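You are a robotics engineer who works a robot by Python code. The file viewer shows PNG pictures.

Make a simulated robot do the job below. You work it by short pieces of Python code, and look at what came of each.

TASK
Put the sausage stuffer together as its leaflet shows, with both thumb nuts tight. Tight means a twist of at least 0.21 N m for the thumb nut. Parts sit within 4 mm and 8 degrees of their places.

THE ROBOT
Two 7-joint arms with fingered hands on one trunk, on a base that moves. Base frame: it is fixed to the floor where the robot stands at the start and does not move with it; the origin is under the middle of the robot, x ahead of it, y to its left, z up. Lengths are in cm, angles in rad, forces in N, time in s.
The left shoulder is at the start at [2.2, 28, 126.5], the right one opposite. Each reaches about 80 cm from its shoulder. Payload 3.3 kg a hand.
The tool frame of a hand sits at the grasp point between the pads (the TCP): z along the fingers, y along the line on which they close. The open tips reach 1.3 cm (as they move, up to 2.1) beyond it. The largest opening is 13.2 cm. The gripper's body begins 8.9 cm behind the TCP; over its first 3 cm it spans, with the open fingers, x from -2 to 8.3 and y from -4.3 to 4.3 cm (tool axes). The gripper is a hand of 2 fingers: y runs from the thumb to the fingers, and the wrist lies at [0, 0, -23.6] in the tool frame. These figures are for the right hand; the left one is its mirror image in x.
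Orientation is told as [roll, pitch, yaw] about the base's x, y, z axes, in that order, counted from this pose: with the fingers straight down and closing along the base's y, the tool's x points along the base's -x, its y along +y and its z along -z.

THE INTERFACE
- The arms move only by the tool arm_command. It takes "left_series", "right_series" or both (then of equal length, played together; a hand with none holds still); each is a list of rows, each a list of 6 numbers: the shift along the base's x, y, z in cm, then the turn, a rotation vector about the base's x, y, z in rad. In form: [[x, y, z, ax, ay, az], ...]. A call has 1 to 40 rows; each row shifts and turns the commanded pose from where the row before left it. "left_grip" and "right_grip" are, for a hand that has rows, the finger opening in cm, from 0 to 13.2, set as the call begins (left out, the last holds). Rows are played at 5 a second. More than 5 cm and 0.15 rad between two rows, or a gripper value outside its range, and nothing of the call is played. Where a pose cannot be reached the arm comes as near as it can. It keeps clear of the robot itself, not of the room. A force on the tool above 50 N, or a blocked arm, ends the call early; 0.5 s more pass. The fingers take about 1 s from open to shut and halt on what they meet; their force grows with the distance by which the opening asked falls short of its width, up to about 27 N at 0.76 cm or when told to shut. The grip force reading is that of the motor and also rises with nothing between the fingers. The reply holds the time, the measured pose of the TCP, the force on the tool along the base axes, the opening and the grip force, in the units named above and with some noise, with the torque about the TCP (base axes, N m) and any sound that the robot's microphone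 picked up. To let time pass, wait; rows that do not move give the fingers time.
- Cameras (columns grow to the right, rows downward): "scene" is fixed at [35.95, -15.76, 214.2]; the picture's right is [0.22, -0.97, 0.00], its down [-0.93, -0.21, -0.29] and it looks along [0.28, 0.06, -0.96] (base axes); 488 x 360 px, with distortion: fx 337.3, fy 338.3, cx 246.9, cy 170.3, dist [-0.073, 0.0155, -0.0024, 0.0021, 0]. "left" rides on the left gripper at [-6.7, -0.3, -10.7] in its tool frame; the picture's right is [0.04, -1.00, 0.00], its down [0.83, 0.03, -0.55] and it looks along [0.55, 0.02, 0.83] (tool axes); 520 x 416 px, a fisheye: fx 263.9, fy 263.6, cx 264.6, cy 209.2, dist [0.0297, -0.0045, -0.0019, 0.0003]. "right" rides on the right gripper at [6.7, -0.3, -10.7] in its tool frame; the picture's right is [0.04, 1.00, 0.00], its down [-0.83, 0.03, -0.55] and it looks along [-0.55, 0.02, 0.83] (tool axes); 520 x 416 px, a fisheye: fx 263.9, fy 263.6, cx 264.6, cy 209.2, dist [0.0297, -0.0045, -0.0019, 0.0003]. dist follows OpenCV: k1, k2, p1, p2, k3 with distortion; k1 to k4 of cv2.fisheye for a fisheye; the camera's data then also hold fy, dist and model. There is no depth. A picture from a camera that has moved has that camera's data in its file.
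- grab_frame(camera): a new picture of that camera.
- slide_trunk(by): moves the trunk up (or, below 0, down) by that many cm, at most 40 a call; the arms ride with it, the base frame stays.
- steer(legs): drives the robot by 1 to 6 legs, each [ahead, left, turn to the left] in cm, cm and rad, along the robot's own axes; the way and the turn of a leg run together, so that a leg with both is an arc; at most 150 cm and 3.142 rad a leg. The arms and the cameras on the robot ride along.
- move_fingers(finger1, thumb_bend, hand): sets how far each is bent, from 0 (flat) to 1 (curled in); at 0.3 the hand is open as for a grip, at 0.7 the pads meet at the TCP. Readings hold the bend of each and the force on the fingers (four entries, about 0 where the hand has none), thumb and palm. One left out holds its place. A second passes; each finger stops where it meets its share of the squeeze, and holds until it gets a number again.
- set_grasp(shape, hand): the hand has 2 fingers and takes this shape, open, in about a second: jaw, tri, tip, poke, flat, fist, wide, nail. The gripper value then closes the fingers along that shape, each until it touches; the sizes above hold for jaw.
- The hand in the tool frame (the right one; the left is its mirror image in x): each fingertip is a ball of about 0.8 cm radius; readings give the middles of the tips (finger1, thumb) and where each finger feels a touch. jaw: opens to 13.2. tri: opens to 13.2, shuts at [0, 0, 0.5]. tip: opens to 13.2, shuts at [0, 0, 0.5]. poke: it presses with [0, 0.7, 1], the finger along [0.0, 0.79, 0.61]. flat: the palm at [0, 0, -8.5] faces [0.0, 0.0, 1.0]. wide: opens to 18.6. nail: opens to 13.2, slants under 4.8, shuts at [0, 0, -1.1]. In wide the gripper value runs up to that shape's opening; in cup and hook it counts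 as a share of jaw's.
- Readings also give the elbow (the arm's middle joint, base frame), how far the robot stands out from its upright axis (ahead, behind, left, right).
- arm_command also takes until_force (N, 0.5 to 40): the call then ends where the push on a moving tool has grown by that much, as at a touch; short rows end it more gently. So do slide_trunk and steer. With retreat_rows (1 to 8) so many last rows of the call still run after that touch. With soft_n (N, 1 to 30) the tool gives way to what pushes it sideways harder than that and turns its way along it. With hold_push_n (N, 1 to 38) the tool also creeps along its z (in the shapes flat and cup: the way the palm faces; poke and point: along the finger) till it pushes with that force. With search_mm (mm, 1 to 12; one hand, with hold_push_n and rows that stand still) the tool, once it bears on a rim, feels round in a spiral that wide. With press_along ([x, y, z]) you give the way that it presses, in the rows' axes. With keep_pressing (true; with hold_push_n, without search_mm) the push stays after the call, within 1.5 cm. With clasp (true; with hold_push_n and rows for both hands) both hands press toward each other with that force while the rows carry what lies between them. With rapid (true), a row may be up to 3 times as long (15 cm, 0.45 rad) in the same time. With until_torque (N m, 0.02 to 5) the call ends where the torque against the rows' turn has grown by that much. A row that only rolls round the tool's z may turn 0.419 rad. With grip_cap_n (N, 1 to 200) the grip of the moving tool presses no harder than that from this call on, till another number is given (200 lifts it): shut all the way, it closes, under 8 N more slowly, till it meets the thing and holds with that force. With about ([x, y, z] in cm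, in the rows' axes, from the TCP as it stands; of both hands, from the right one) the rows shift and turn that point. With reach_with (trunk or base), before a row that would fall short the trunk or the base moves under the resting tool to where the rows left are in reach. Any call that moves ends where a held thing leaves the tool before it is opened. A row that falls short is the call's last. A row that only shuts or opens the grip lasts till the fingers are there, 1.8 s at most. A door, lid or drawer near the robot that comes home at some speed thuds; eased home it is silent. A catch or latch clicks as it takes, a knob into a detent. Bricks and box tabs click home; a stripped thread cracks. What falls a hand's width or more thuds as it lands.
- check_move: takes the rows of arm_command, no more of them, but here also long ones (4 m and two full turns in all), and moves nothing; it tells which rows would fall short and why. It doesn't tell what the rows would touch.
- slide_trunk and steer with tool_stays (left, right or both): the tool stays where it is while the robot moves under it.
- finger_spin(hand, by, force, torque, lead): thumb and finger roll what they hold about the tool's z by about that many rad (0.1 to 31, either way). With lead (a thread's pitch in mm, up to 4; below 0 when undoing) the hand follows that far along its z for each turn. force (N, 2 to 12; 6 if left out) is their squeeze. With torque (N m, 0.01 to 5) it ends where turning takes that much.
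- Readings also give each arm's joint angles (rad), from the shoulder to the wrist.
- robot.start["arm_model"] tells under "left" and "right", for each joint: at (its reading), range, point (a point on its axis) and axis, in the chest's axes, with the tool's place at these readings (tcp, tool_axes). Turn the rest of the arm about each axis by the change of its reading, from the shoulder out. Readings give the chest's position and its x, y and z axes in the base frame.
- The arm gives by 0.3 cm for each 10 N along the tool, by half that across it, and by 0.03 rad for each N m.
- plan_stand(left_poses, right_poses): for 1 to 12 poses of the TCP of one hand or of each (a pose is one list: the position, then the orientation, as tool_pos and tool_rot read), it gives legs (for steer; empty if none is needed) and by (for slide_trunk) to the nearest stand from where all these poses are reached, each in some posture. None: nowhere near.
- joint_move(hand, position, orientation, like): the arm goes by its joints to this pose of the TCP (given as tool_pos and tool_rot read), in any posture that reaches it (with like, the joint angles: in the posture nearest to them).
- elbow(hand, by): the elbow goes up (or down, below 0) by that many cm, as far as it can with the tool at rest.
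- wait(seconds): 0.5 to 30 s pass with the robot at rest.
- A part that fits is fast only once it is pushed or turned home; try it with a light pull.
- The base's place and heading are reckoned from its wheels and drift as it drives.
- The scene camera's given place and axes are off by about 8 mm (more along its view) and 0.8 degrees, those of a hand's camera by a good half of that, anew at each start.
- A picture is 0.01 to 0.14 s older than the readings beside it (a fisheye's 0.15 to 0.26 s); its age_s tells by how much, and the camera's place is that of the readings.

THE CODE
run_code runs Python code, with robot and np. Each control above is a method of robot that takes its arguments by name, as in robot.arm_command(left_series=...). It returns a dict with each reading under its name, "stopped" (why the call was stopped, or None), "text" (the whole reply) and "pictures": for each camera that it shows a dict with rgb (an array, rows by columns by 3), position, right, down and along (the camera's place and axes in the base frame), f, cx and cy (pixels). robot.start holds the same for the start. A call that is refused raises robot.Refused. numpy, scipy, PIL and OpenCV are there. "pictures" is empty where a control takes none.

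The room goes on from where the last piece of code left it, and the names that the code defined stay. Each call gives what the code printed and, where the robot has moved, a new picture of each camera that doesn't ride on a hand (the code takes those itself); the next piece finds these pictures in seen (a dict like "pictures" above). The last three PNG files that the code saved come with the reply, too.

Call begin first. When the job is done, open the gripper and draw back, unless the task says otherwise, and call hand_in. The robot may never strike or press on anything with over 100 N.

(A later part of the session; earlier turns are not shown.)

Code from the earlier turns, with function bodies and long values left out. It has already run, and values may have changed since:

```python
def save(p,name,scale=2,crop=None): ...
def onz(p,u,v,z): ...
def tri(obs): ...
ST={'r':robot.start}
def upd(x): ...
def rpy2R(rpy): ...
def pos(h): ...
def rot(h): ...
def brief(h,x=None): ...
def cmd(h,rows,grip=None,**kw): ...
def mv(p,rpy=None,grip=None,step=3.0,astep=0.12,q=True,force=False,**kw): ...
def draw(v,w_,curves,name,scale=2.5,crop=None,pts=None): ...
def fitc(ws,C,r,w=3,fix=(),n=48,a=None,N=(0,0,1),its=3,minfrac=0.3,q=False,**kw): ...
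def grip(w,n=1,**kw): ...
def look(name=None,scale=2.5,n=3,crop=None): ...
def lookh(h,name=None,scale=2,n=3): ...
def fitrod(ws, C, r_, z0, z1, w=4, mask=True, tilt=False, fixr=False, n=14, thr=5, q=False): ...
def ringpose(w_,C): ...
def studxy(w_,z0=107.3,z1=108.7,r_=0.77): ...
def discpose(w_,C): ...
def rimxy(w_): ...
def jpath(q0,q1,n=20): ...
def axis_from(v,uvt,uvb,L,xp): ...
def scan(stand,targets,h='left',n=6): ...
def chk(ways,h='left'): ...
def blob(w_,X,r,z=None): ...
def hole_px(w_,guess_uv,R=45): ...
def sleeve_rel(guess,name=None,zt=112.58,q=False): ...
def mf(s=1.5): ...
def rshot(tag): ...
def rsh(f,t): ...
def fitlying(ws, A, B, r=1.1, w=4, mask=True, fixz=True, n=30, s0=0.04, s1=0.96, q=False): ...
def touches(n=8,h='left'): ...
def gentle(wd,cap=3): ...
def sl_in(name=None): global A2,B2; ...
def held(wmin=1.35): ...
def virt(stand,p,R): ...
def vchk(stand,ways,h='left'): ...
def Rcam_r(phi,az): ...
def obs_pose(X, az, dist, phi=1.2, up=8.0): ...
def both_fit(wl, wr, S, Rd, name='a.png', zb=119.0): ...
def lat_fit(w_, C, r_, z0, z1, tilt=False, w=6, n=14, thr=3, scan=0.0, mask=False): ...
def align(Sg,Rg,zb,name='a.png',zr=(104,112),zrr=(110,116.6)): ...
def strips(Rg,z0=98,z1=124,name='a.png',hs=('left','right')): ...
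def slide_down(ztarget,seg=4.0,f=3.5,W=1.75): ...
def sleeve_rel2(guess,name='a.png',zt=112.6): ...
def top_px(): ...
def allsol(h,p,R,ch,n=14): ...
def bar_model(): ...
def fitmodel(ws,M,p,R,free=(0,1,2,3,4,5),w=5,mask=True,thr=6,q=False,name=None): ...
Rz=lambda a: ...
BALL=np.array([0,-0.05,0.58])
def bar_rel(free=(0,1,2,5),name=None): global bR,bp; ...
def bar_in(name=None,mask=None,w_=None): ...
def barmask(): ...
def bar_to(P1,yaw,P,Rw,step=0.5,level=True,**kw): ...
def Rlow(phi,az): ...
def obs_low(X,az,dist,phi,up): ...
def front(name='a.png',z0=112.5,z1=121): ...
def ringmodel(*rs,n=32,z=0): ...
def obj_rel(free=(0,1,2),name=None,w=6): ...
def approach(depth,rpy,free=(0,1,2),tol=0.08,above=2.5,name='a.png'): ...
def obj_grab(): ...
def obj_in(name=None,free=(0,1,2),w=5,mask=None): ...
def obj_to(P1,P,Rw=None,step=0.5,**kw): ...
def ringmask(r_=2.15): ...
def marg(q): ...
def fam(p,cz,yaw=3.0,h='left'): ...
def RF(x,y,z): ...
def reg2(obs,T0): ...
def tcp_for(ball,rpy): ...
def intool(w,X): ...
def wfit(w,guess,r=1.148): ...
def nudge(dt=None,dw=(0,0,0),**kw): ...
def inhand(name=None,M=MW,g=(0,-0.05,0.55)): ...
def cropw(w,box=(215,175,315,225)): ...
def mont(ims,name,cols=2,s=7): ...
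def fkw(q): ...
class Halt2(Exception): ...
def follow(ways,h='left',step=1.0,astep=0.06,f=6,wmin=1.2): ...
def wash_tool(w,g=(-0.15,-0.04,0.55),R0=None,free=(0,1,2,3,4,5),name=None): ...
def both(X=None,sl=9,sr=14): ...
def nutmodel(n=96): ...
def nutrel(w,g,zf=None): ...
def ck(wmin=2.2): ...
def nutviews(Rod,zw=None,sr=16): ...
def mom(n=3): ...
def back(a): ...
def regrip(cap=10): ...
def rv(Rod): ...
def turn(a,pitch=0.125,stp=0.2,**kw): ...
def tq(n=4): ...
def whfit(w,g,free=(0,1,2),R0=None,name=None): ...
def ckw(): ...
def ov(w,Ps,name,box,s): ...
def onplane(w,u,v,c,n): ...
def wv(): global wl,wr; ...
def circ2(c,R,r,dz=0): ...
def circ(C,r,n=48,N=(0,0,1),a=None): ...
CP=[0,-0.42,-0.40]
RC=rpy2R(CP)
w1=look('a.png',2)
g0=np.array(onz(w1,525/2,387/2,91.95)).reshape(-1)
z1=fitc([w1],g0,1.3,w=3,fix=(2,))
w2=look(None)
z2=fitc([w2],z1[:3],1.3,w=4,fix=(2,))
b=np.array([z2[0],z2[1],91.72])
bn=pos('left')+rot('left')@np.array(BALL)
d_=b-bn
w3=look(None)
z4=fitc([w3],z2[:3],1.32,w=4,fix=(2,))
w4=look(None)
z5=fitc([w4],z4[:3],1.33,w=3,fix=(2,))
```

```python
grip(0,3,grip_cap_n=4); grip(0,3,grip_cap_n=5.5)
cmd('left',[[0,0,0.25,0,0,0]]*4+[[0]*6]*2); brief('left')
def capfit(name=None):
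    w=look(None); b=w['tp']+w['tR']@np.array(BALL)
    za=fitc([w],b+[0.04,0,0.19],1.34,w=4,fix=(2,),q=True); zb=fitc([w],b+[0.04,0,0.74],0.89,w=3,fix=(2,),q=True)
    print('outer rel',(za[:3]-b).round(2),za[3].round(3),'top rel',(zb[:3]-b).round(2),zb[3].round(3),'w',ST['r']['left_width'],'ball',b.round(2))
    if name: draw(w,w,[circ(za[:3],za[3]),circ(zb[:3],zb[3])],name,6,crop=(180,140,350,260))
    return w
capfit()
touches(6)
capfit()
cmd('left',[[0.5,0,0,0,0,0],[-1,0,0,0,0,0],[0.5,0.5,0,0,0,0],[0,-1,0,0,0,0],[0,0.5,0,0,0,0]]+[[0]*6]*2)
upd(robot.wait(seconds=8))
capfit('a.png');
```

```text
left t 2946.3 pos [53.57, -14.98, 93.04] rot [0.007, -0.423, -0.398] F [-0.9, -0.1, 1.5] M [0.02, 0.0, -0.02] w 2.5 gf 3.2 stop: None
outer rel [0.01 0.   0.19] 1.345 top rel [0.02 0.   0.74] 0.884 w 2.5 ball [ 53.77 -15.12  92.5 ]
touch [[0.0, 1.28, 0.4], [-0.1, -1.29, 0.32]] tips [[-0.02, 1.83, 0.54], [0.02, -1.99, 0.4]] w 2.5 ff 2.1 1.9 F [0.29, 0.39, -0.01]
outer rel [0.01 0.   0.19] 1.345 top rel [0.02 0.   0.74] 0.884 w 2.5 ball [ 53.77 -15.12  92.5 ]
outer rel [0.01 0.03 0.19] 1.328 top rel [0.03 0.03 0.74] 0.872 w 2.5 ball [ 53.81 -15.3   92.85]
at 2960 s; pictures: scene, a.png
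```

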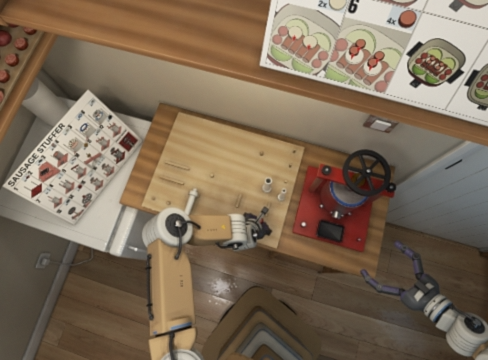

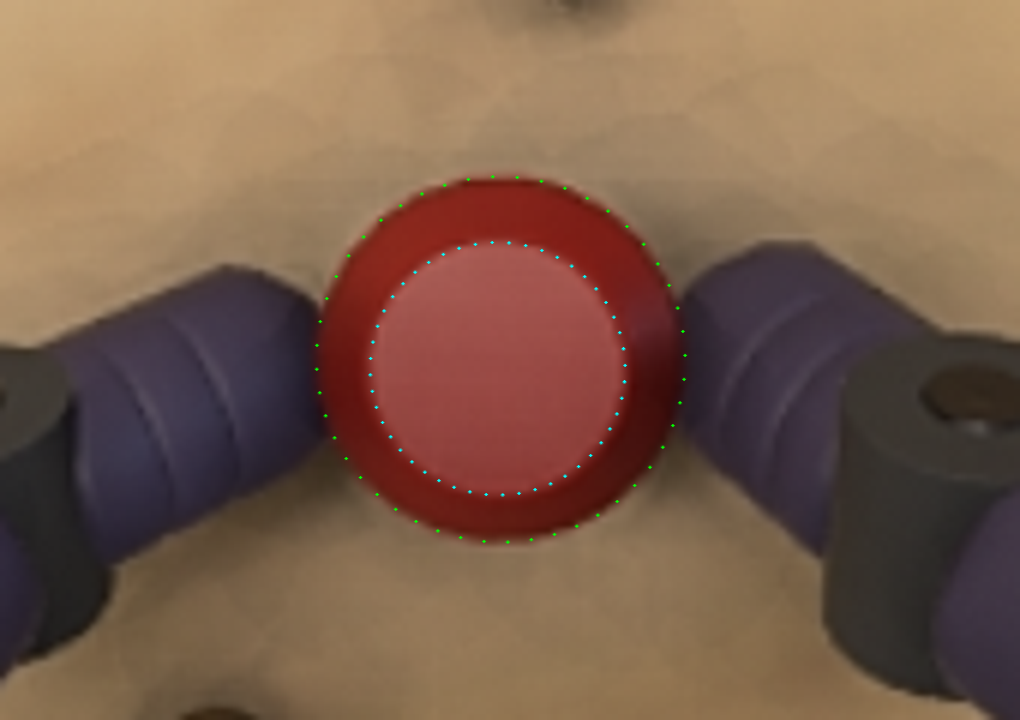

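```python
brief('left')
grip(0,5,grip_cap_n=7); brief('left'); print(ST['r']['text'][:300])
touches(3)
capfit('a.png');
```

```text
left t 2960.3 pos [53.61, -15.17, 93.38] rot [0.007, -0.423, -0.398] F [0.3, -1.1, -0.5] M [0.01, -0.02, 0.01] w 2.5 gf 3.7 stop: None
left t 2961.4 pos [53.61, -15.18, 93.38] rot [0.007, -0.423, -0.398] F [-0.7, 0.1, -1.2] M [-0.01, -0.01, -0.01] w 2.5 gf 3.6 stop: None
t: 2961.4
left_tool_pos: [53.61, -15.18, 93.38]
left_tool_rot: [0.007, -0.423, -0.398]
left_ft_force: [-0.7, 0.1, -1.2]
left_mean force: [0.05, 0.01, -0.2]
left_moment: [-0.01, -0.01, -0.01]
left_width: 2.5
left_grasp_force: 3.6
left_shape: jaw
left_bend: [0.63, 0.63]
left_finger forces: [2.0, 0.1, 
touch [[-0.0, 1.25, 0.39], [-0.08, -1.29, 0.28]] tips [[-0.02, 1.83, 0.54], [0.02, -1.99, 0.4]] w 2.5 ff 2.0 1.9 F [-0.3, -0.22, -0.36]
outer rel [0.01 0.04 0.19] 1.328 top rel [0.03 0.04 0.74] 0.872 w 2.5 ball [ 53.81 -15.31  92.85]
at 2963 s; pictures: scene, a.png
```

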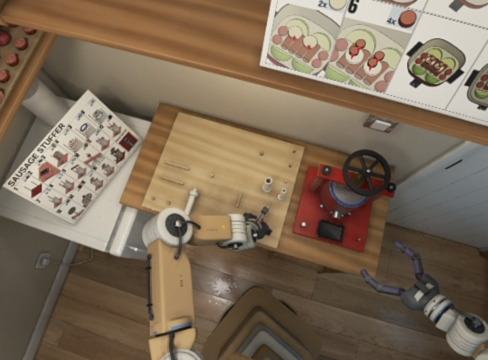

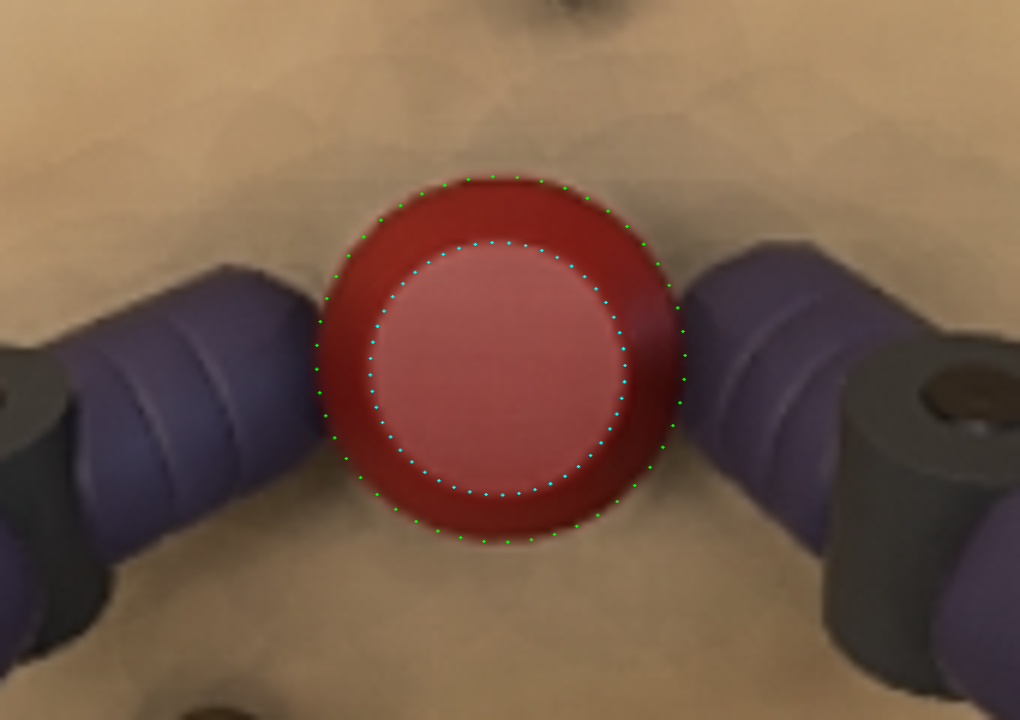

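```python
cmd('left',[[0,0,-0.15,0,0,0]]*7+[[0]*6]*2,until_force=2.5); brief('left')
grip(3.0,3); grip(3.5,3); brief('left')
capfit()
for g_ in (3.05,2.7): grip(g_,3,grip_cap_n=6)
brief('left')
grip(2.35,3,grip_cap_n=6); brief('left')
grip(0,4,grip_cap_n=6); brief('left')
touches(3)
capfit('a.png');
```

```text
left t 2966.6 pos [53.62, -15.07, 92.28] rot [0.007, -0.421, -0.398] F [0.8, 1.0, 0.2] M [0.02, 0.0, 0.03] w 2.54 gf 4.1 stop: stopped in row 9 (left hand): the force on the tool changed by as much as was asked; the commanded pose now lies on the row's line, as far along as the tool got
left t 2968.8 pos [53.63, -15.09, 92.28] rot [0.007, -0.423, -0.398] F [-0.1, -0.1, 0.4] M [0.02, 0.01, -0.01] w 3.31 gf 0.1 stop: None
outer rel [ 0.02 -0.01  0.19] 1.334 top rel [ 0.03 -0.02  0.74] 0.874 w 3.31 ball [ 53.83 -15.22  91.75]
left t 2971.1 pos [53.62, -15.08, 92.32] rot [0.007, -0.423, -0.398] F [0.4, 0.7, 1.9] M [0.02, -0.01, 0.03] w 2.73 gf 0.1 stop: None
left t 2972.1 pos [53.66, -15.19, 92.33] rot [0.007, -0.423, -0.398] F [-1.1, -0.3, 1.2] M [-0.03, 0.04, -0.03] w 2.33 gf 2.4 stop: None
left t 2973.1 pos [53.66, -15.21, 92.32] rot [0.007, -0.423, -0.398] F [0.1, -0.8, 2.3] M [0.0, -0.02, 0.01] w 2.36 gf 2.7 stop: None
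touch [[0.08, 1.31, 0.39], [0.09, -1.6, 0.69]] tips [[0.01, 1.9, 0.46], [0.02, -1.99, 0.43]] w 2.36 ff 2.2 3.4 F [-0.32, 0.15, 1.73]
outer rel [0.04 0.05 0.19] 1.336 top rel [0.05 0.05 0.74] 0.877 w 2.36 ball [ 53.86 -15.33  91.79]
at 2975 s; pictures: scene, a.png
```

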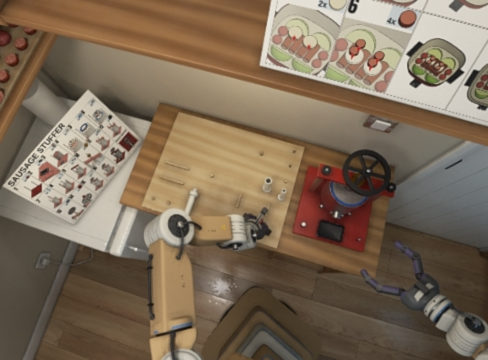

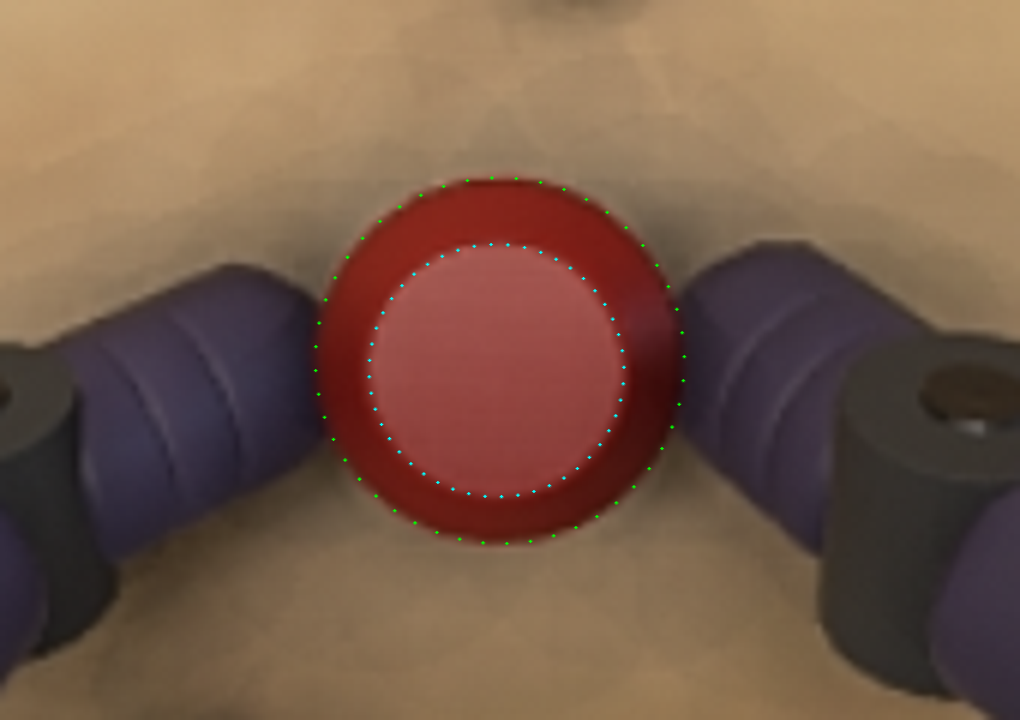

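```python
cmd('left',[[0,0,0.2,0,0,0]]*2+[[0]*6]*2); brief('left')
grip(1.6,4,grip_cap_n=6); brief('left')
touches(2)
grip(0,4,grip_cap_n=6); brief('left')
touches(3)
capfit('a.png');
```

```text
left t 2976.0 pos [53.75, -15.12, 92.62] rot [0.007, -0.423, -0.398] F [0.6, -0.7, 0.3] M [0.0, -0.02, 0.01] w 2.36 gf 3.2 stop: None
left t 2977.1 pos [53.75, -15.13, 92.62] rot [0.007, -0.423, -0.398] F [-0.2, 0.6, -0.8] M [0.0, 0.0, -0.04] w 2.37 gf 2.7 stop: None
touch [[0.15, 1.28, 0.35], [-0.1, -1.27, 0.22]] tips [[0.01, 1.9, 0.46], [0.02, -1.99, 0.43]] w 2.3 ff 2.5 2.3 F [0.35, 0.56, -0.01]
left t 2979.1 pos [53.75, -15.13, 92.62] rot [0.007, -0.423, -0.398] F [-0.6, 0.6, -0.7] M [0.0, 0.0, -0.02] w 2.3 gf 2.9 stop: None
touch [[0.07, 1.29, 0.41], [-0.11, -1.29, 0.3]] tips [[0.01, 1.9, 0.46], [0.02, -1.99, 0.43]] w 2.3 ff 2.5 2.4 F [0.26, -0.09, 0.08]
outer rel [ 0.05 -0.01  0.19] 1.333 top rel [0.07 0.   0.74] 0.876 w 2.3 ball [ 53.95 -15.26  92.09]
at 2981 s; pictures: scene, a.png
```

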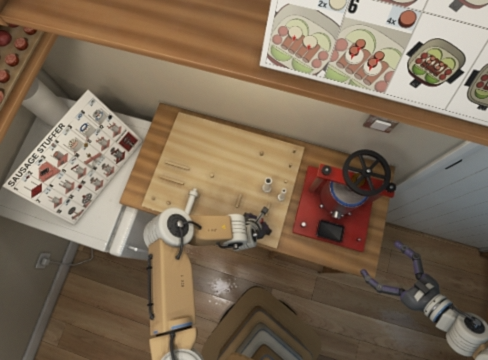

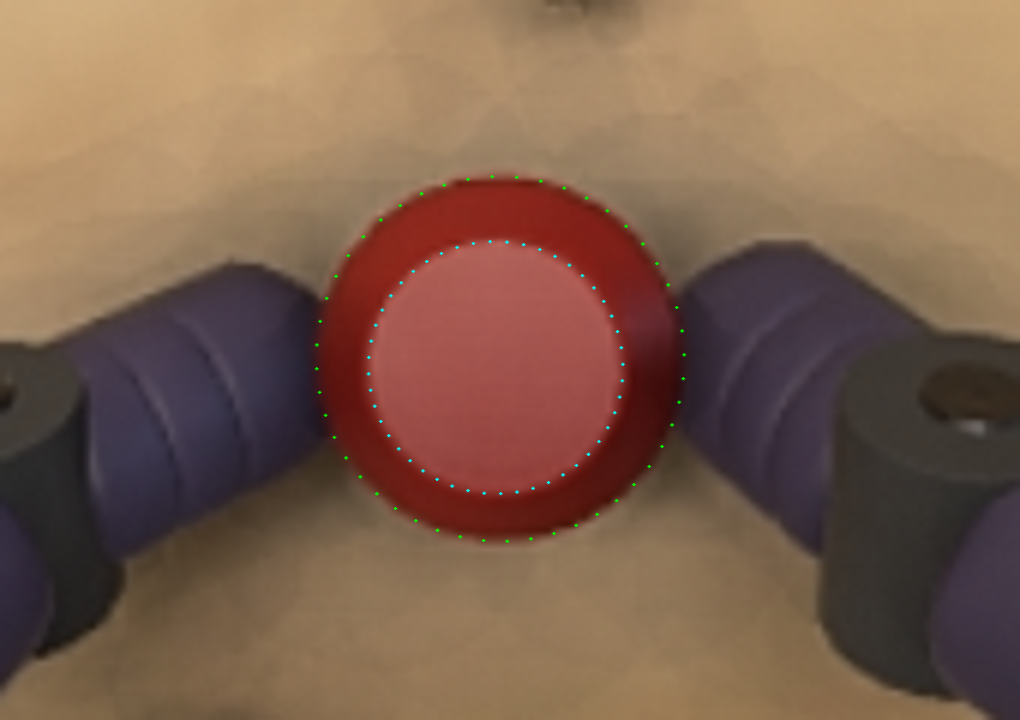

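```python
grip(0,5,grip_cap_n=8); brief('left')
touches(3)
upd(robot.wait(seconds=5)); brief('left')
capfit('a.png');
```

```text
left t 2982.2 pos [53.75, -15.13, 92.62] rot [0.007, -0.423, -0.398] F [0.5, -0.4, -0.4] M [-0.01, 0.0, -0.01] w 2.34 gf 3.5 stop: None
touch [[0.11, 1.24, 0.43], [-0.12, -1.33, 0.32]] tips [[0.08, 1.8, 0.51], [0.02, -1.99, 0.43]] w 2.34 ff 2.9 2.8 F [0.05, -0.23, -0.16]
left t 2988.7 pos [53.75, -15.13, 92.62] rot [0.007, -0.423, -0.398] F [-0.1, -0.2, -0.4] M [0.0, -0.03, -0.01] w 2.34 gf 3.2 stop: None
outer rel [ 0.03 -0.03  0.19] 1.336 top rel [ 0.05 -0.02  0.74] 0.878 w 2.34 ball [ 53.95 -15.26  92.09]
at 2989 s; pictures: scene, a.png
```

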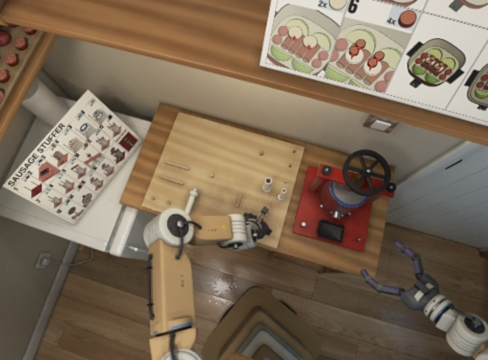

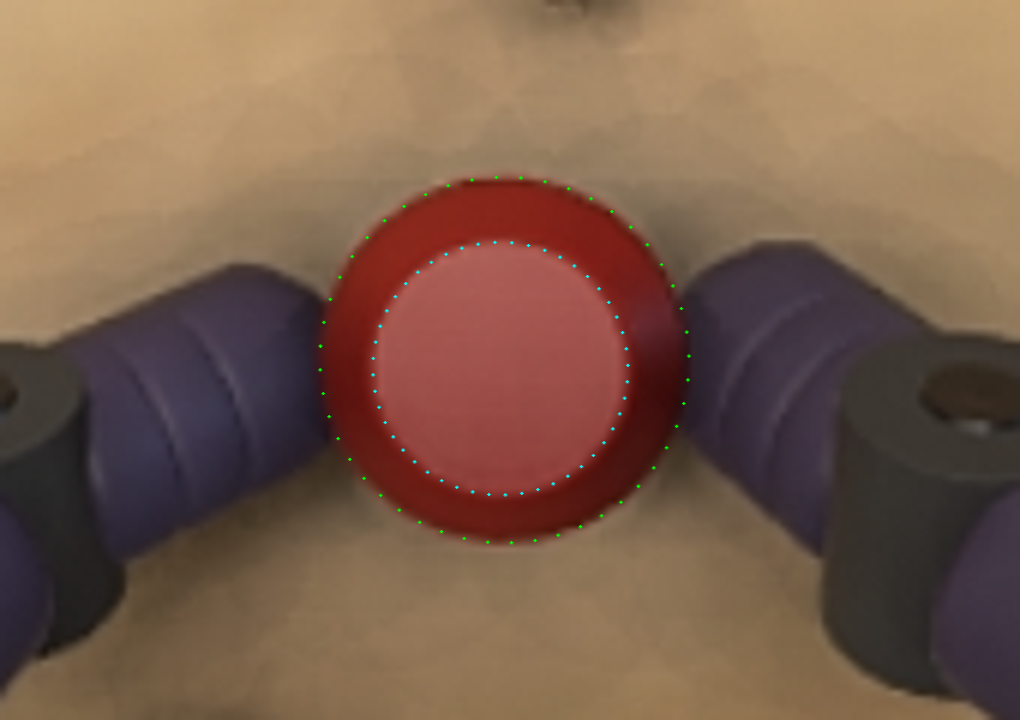

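```python
cmd('left',[[0,0,0.4,0,0,0]]*2+[[0]*6])
cmd('left',[[0,0,1,0,0,0],[0,0,-1,0,0,0],[1,0,0,0,0,0],[-1,0,0,0,0,0],[0,1,0,0,0,0],[0,-1,0,0,0,0]]*2+[[0]*6]*2); brief('left')
capfit('a.png')
SPo=np.array([68.45,-41.4,125.3])
for az in (-0.4,-0.58,-0.7):
    R_=rpy2R([0,-0.42,az]); 
    chk([(pos('left')+[0,0,35],RC),(np.array([60,-30,128.5]),R_),(SPo+[0,0,2.5]-R_@np.array(BALL),R_),(SPo+[0,0,-0.3]-R_@np.array(BALL),R_)])
```

```text
left t 2993.0 pos [53.54, -15.14, 93.51] rot [0.007, -0.421, -0.398] F [-0.1, 0.5, 0.1] M [0.01, 0.01, 0.03] w 2.34 gf 3.2 stop: None
outer rel [-0.01 -0.    0.19] 1.335 top rel [0.01 0.   0.74] 0.878 w 2.34 ball [ 53.74 -15.24  92.98]
left hand would fall short: row 3, 4 (row 3: joint 3 at its end (1 is at the shoulder); short by 3.8 cm and 0.0 rad; another posture of the arm reaches the last pose; with reach_with the robot looks for a place from which the rows are in reach)
left hand would fall short: row 3, 4 (row 3: joint 3 at its end (1 is at the shoulder); short by 3.3 cm and 0.0 rad; another posture of the arm reaches the last pose; with reach_with the robot looks for a place from which the rows are in reach)
left hand would fall short: row 3, 4 (row 3: joint 3 at its end (1 is at the shoulder); short by 3.2 cm and 0.0 rad; another posture of the arm reaches the last pose; with reach_with the robot looks for a place from which the rows are in reach)
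at 2994 s; pictures: scene, a.png
```

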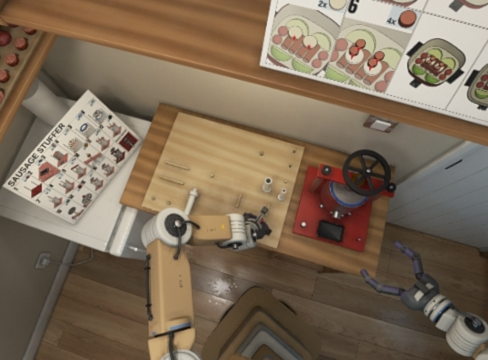

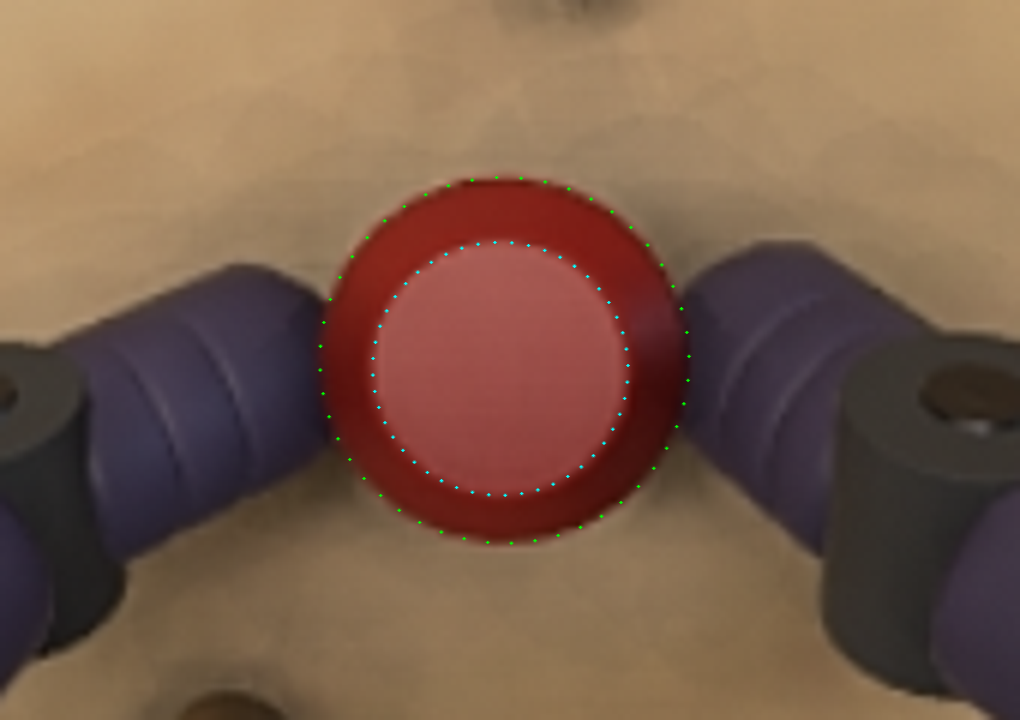

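```python
p_=pos('left')
follow([(p_+[1.5,0,6],RC),(p_+[3,0,20],RC)],step=1.0,f=5,wmin=2.0)
capfit()
follow([(np.array([55.5,-19,128.5]),rpy2R([0,-0.42,-0.5]))],step=1.0,f=5,wmin=2.0)
capfit(); brief('left'); print(ST['r']['left_elbow'],ST['r']['left_joint angles'],ST['r']['chest position'])
```

```text
outer rel [-0.    0.    0.19] 1.331 top rel [0.02 0.01 0.74] 0.884 w 2.35 ball [ 56.73 -15.24 113.01]
outer rel [0.   0.02 0.19] 1.335 top rel [0.04 0.03 0.74] 0.899 w 2.34 ball [ 55.91 -19.17 128.04]
left t 3010.2 pos [55.73, -19.01, 128.57] rot [-0.008, -0.422, -0.499] F [0.0, -0.9, 0.0] M [0.04, -0.01, -0.02] w 2.34 gf 3.4 stop: None
[36.46, 5.88, 154.6] [2.367, 0.909, -2.054, 1.892, -1.312, 0.162, -2.21] [-1.02, -30.24, 141.19]
at 3010 s; pictures: scene
```

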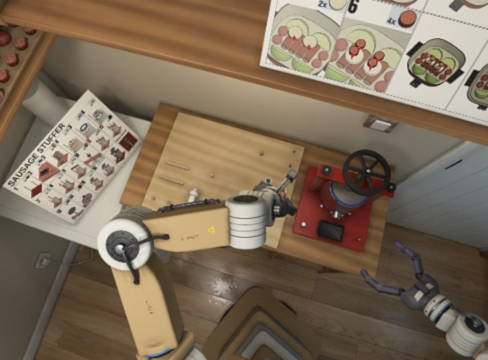

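```python
upd(robot.steer(legs=[[12,0,0]],until_force=8)); print(ST['r']['stopped'],ST['r']['robot x, y, heading']); brief('left'); brief('right'); ck(2.0)
wl=capfit(); save(wl,'a.png',2); wr=lookh('right','b.png',2)
```

```text
None [9.05, -35.99, -0.48]
left t 3013.1 pos [66.3, -24.51, 128.53] rot [-0.008, -0.422, -0.499] F [0.1, -0.1, -0.2] M [-0.01, -0.01, 0.01] w 2.34 gf 3.6 stop: None
right t 3013.1 pos [56.38, -53.56, 125.0] rot [-0.01, -1.002, 0.857] F [-0.7, -0.1, -0.1] M [-0.03, -0.02, 0.0] w 10.03 gf 0.0 stop: None
outer rel [0.   0.01 0.19] 1.337 top rel [0.03 0.03 0.74] 0.874 w 2.34 ball [ 66.49 -24.68 127.99]
at 3014 s; pictures: scene, a.png, b.png
```

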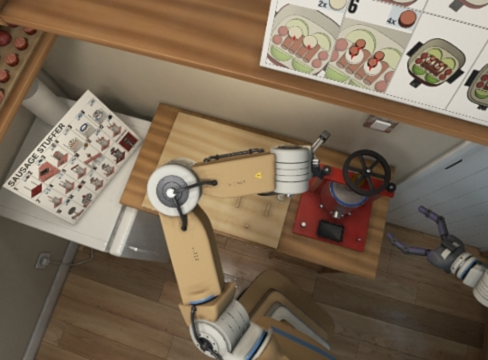

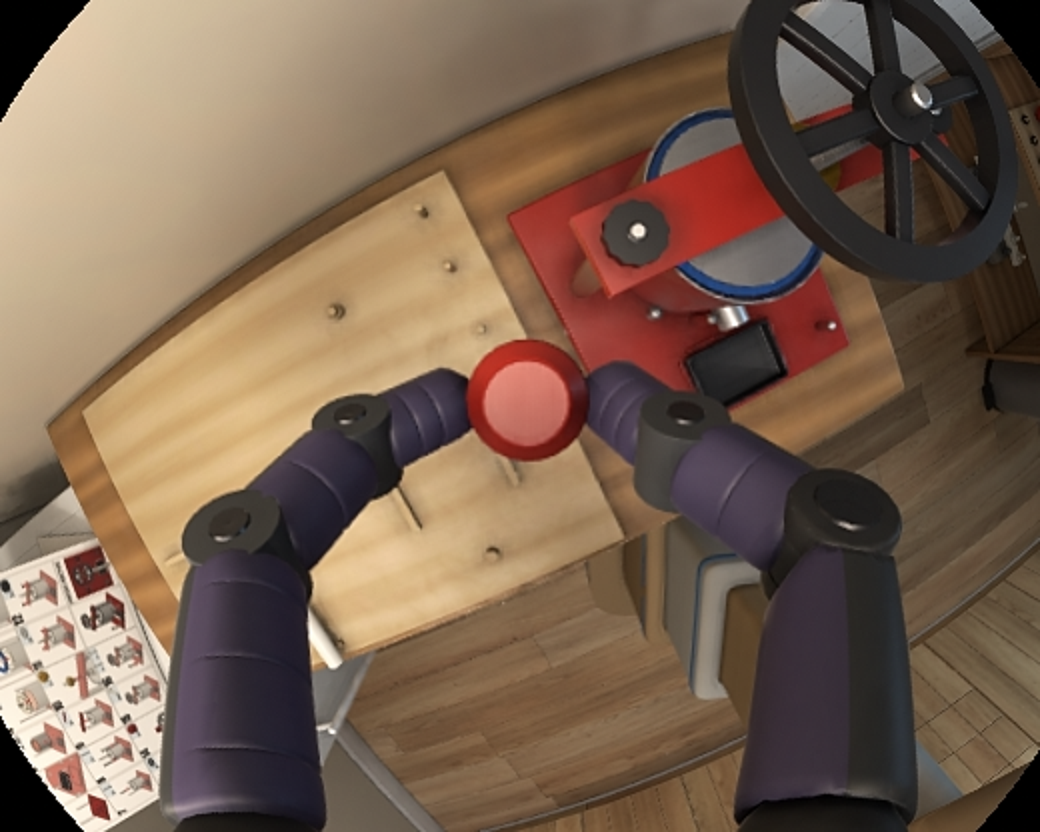

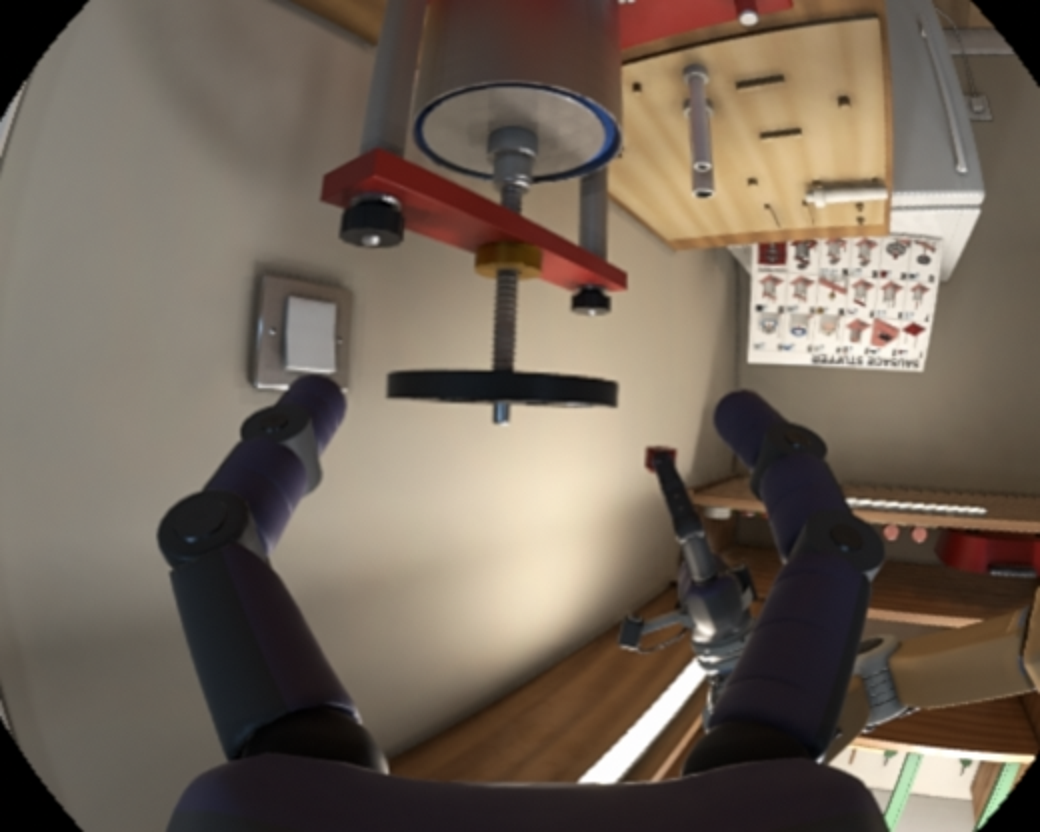

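```python
S1,res=tri([(wl,922/2,97/2),(wr,501.5/2,423/2)]); print(S1,res)
CP=[0,-0.42,-0.55]; RC=rpy2R(CP)
fw=np.array([np.cos(-0.55),np.sin(-0.55),0]); rt=np.array([fw[1],-fw[0],0])
b=np.array([S1[0],S1[1],127.5])-fw*2.6
follow([(tcp_for(b+[0,0,0.3]-rt*4,CP),RC),(tcp_for(b,CP),RC)],step=0.8,f=4,wmin=2.0)
cmd('left',[[0]*6]*2); brief('left'); print(ST['r']['left_elbow'])
wl=capfit(); save(wl,'a.png',4,crop=(140,60,400,260)); wr=lookh('right',None); save(wr,'b.png',8,crop=(190,160,320,255))
```

```text
[ 68.41 -41.27 125.5 ] [0.07, 0.07]
left t 3021.9 pos [66.07, -39.76, 127.97] rot [-0.003, -0.416, -0.554] F [-0.1, -0.2, -1.1] M [0.02, -0.01, 0.0] w 2.34 gf 3.4 stop: None
[48.99, -13.56, 155.8]
outer rel [-0.01 -0.04  0.19] 1.336 top rel [ 0.03 -0.03  0.74] 0.867 w 2.34 ball [ 66.24 -39.92 127.44]
at 3023 s; pictures: scene, a.png, b.png
```

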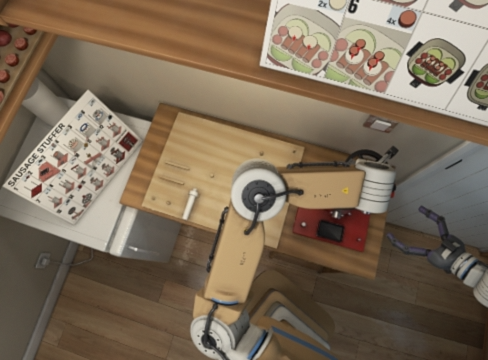

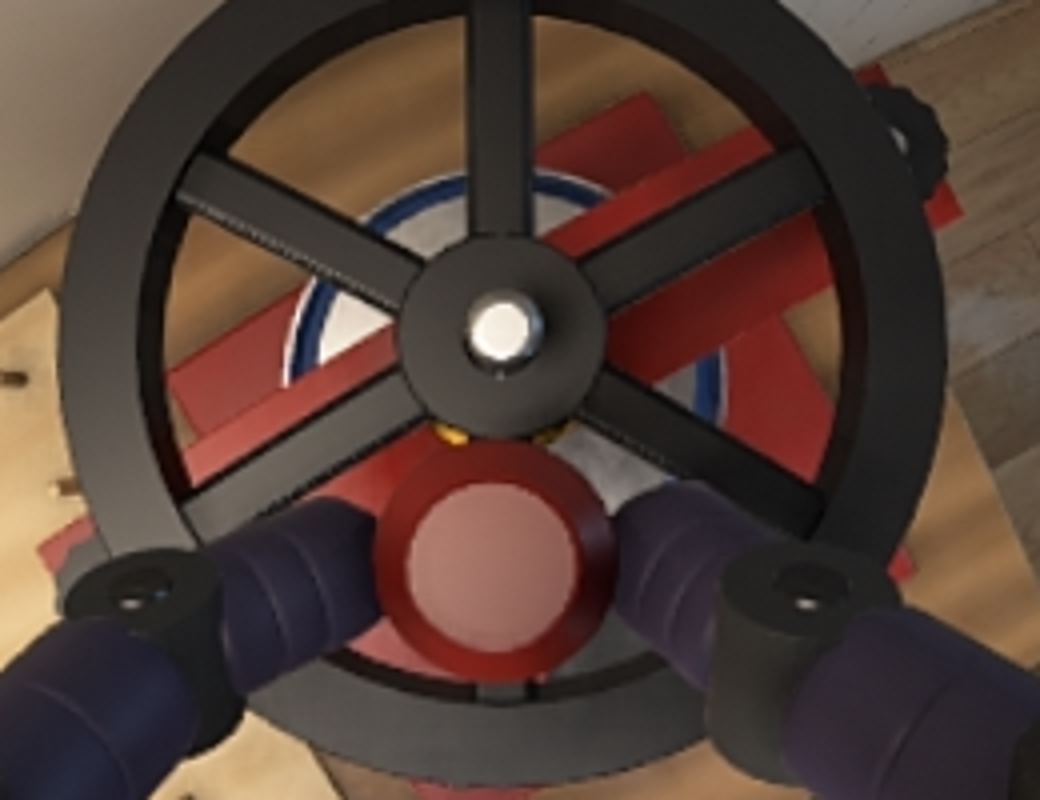

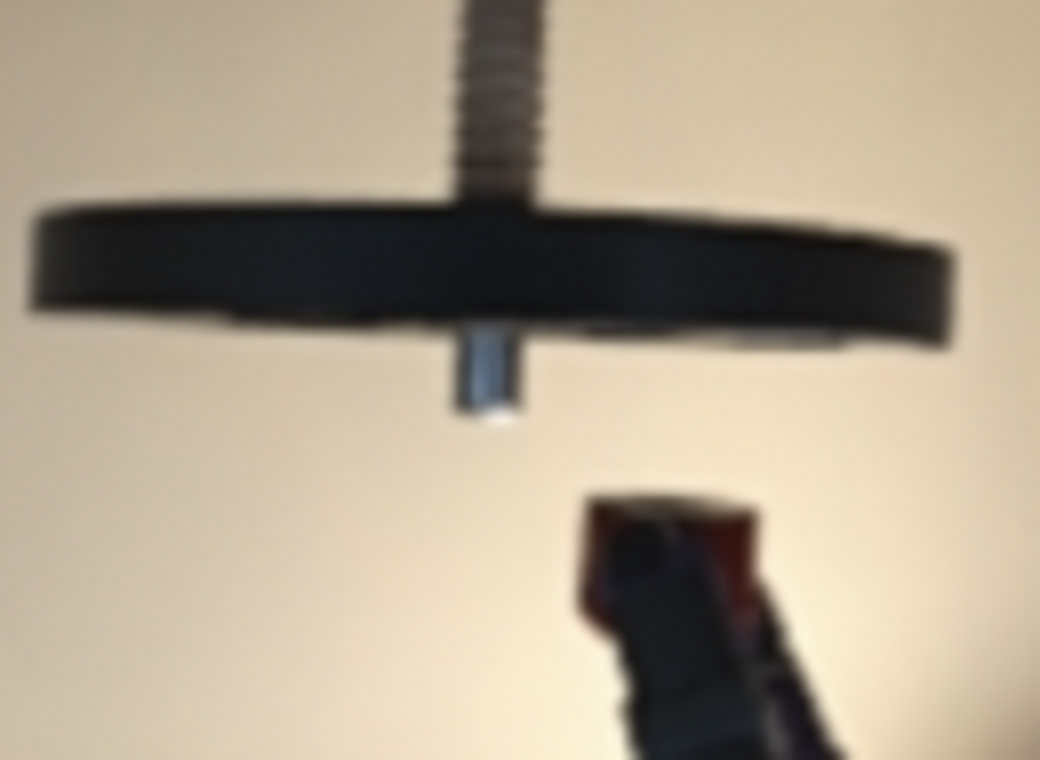

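```python
def ballp(w): return w['tp']+w['tR']@np.array(BALL)
b=ballp(wl); ztip=b[2]-1.05-1.25
zt=fitc([wl],np.array(onz(wl,265.4,141.6,ztip)).reshape(-1),0.37,w=2,fix=(2,))
def rimfit(w,g,z):
    r=fitmodel([w],ringmodel(6.5,n=64),np.array([g[0],g[1],z]),np.eye(3),free=(0,1,2),q=True,w=4)
    return r[0]
rc=rimfit(wl,zt,ztip-1.2); print('tip',zt,'rim centre',rc,'diff',zt[:3]-rc)
DOFF=zt[:3]-rc
d_=np.r_[zt[:2]-b[:2],-0.8]
cmd('left',[[d_[0]/4,d_[1]/4,0,0,0,0]]*4+[[0,0,-0.2,0,0,0]]*4+[[0]*6]*2,until_force=2.5); brief('left')
def cv():
    global wl,wr
    wl=capfit(); b=ballp(wl); wr=lookh('right',None)
    rc=rimfit(wl,b,ztip-1.2); e=rc+DOFF-b
    print('tip rel ball',e.round(2),'fw',(e@fw).round(2),'rt',(e@rt).round(2))
    save(wl,'a.png',4,crop=(140,90,400,290)); save(wr,'b.png',16,crop=(222,190,282,240))
cv()
```

```text
[ 68.466 -41.493 125.14    0.368] views 1 pts 48 mad 0.2
tip [ 68.466 -41.493 125.14    0.368] rim centre [ 68.465 -41.49  124.266] diff [ 0.001 -0.004  0.874]
left t 3025.4 pos [68.33, -41.38, 127.24] rot [0.002, -0.418, -0.554] F [0.3, -1.0, -0.2] M [0.0, 0.0, 0.0] w 2.34 gf 3.9 stop: None
outer rel [0.02 0.05 0.19] 1.342 top rel [0.05 0.07 0.74] 0.868 w 2.34 ball [ 68.52 -41.55 126.72]
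tip rel ball [ 0.02 -0.11 -1.59] fw 0.08 rt 0.08
at 3026 s; pictures: scene, a.png, b.png
```

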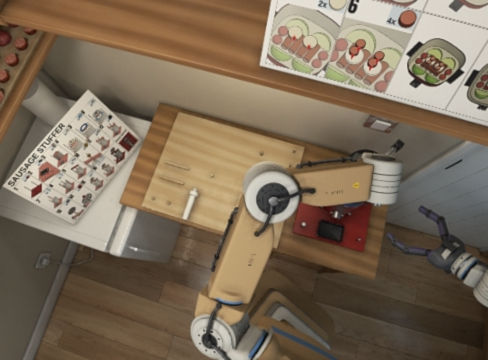

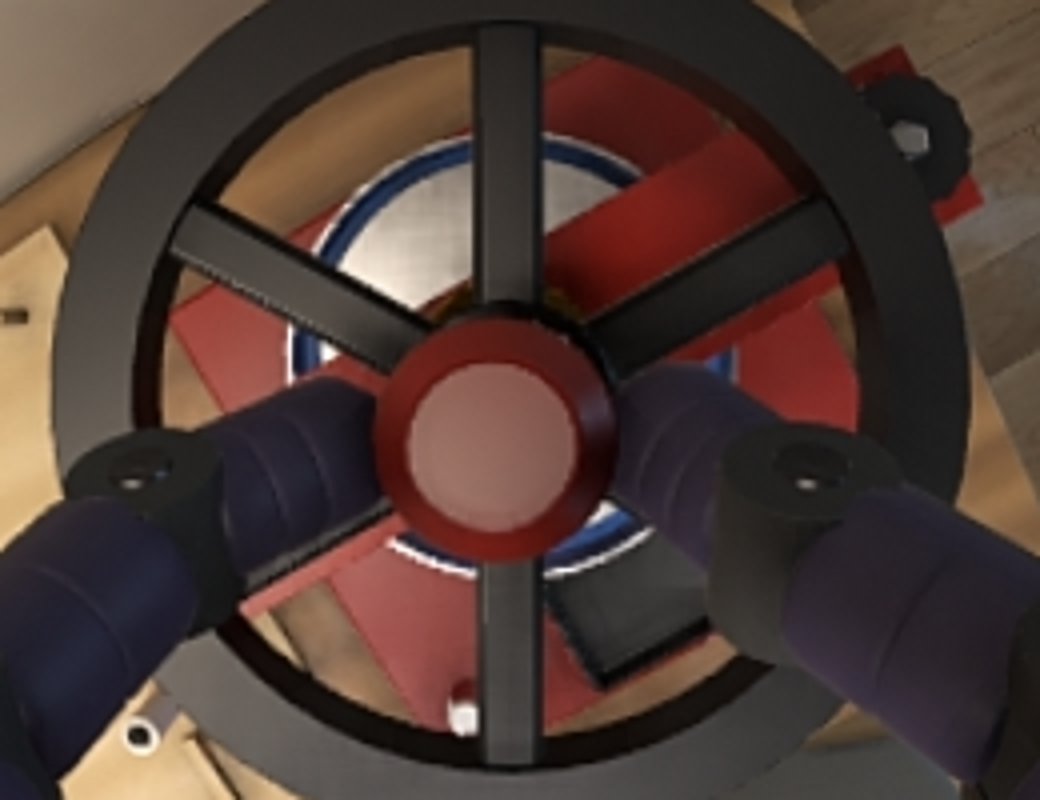

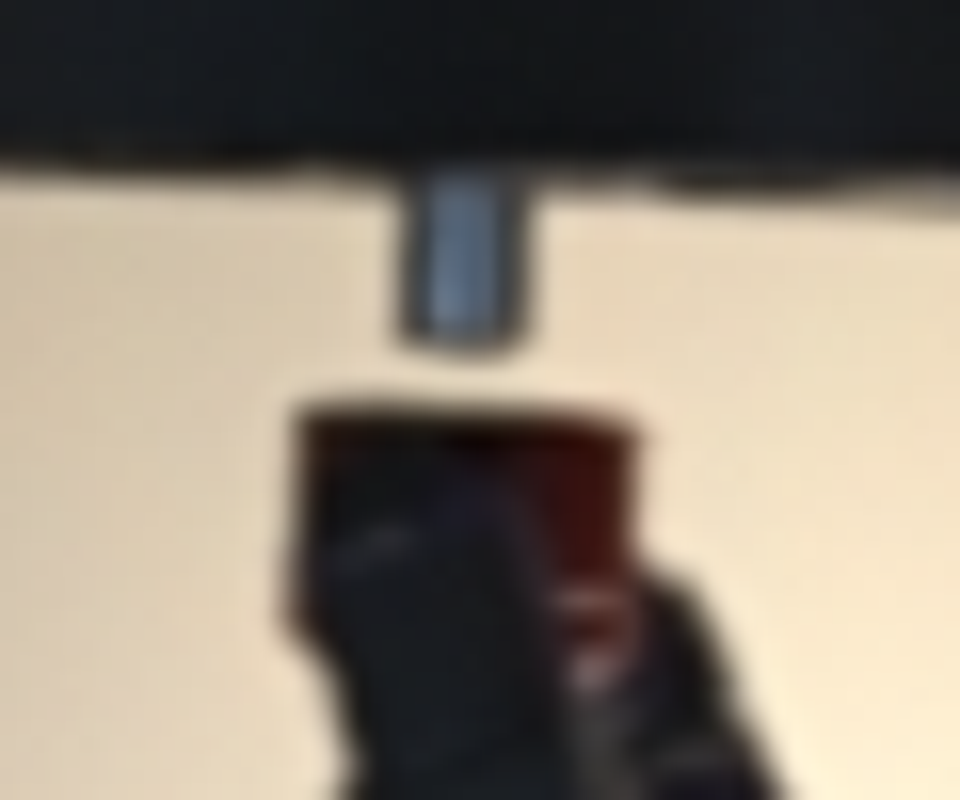

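```python
d_=fw*0.05+rt*0.08
cmd('left',[list(d_)+[0,0,0]]+[[0,0,-0.12,0,0,0]]*2+[[0]*6]*2,until_force=2.5); brief('left')
cv()
```

```text
left t 3027.7 pos [68.44, -41.28, 127.11] rot [0.002, -0.418, -0.554] F [-0.1, -0.7, -0.8] M [-0.03, 0.03, 0.02] w 2.34 gf 3.4 stop: None
outer rel [-0.08 -0.08  0.19] 1.319 top rel [-0.06 -0.06  0.74] 0.853 w 2.34 ball [ 68.62 -41.45 126.6 ]
tip rel ball [-0.08 -0.11 -1.52] fw -0.01 rt 0.14
at 3029 s; pictures: scene, a.png, b.png
```

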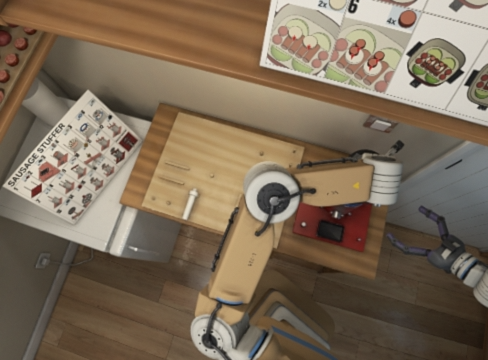

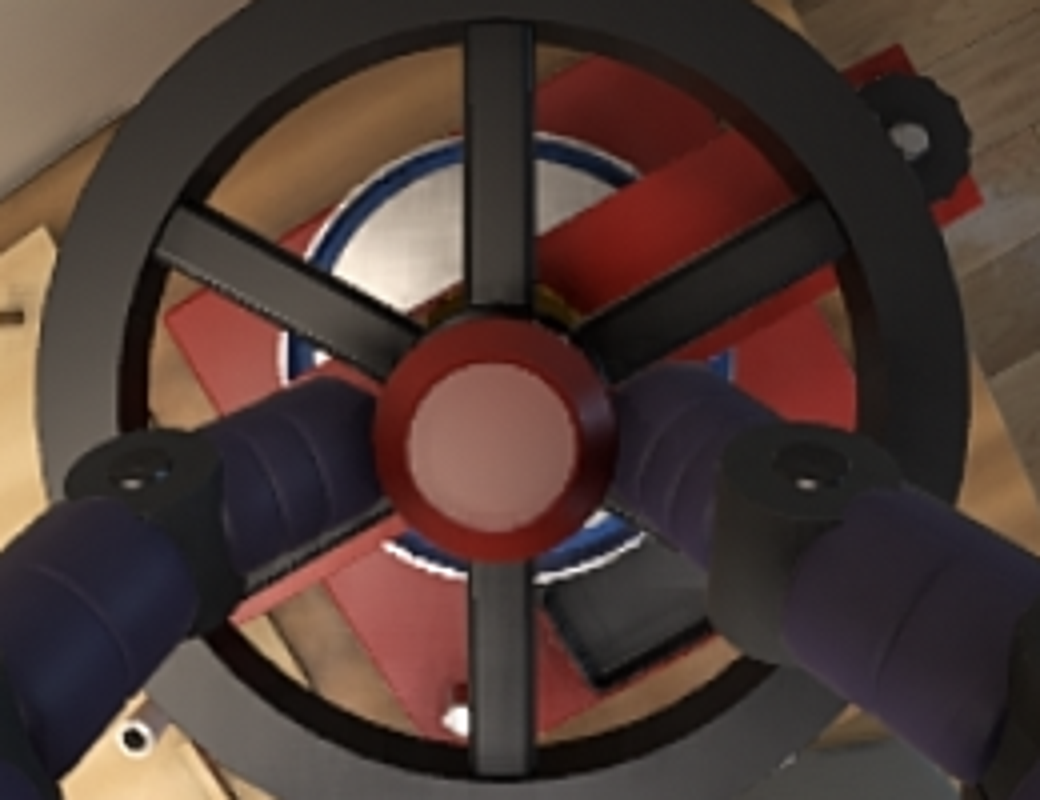

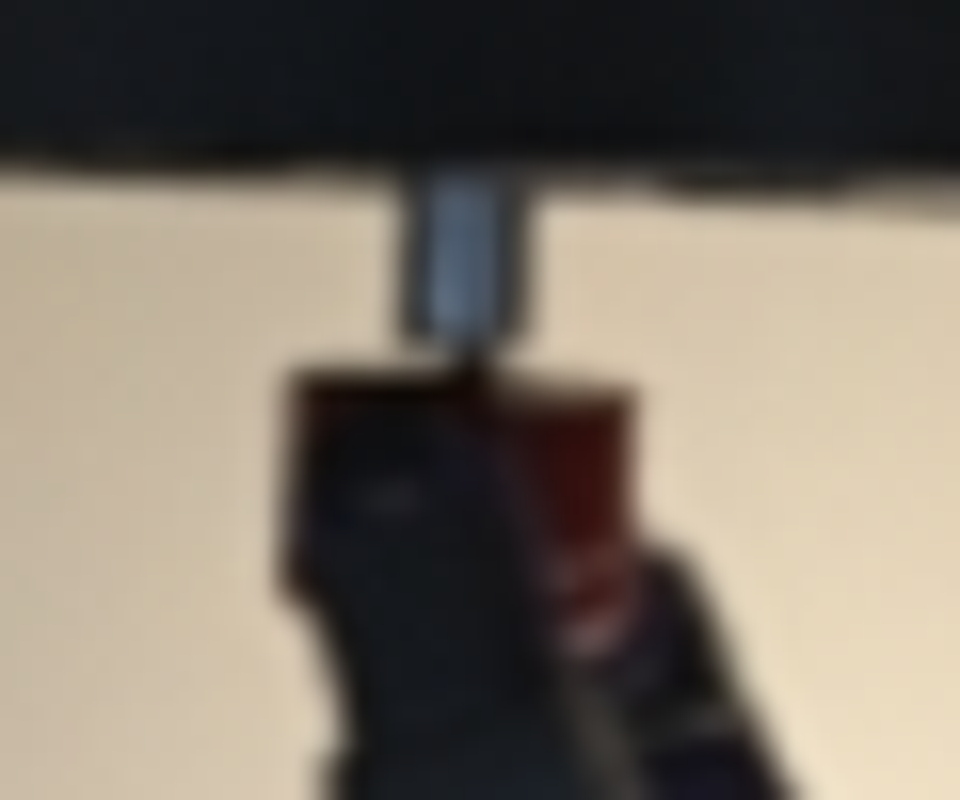

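```python
cmd('left',[[0,0,-0.1,0,0,0]]*6+[[0]*6]*2,until_force=2.5); brief('left'); print(ST['r'].get('left_mean force'))
cv()
```

```text
left t 3030.4 pos [68.32, -41.43, 126.45] rot [0.002, -0.418, -0.554] F [0.1, -0.1, -0.3] M [0.0, 0.03, 0.04] w 2.34 gf 3.9 stop: None
[0.36, 0.27, -0.23]
outer rel [-0.02 -0.    0.19] 1.348 top rel [-0.02  0.04  0.74] 0.869 w 2.34 ball [ 68.48 -41.59 125.92]
tip rel ball [ 0.02 -0.02 -0.76] fw 0.03 rt 0.0
at 3031 s; pictures: scene, a.png, b.png
```

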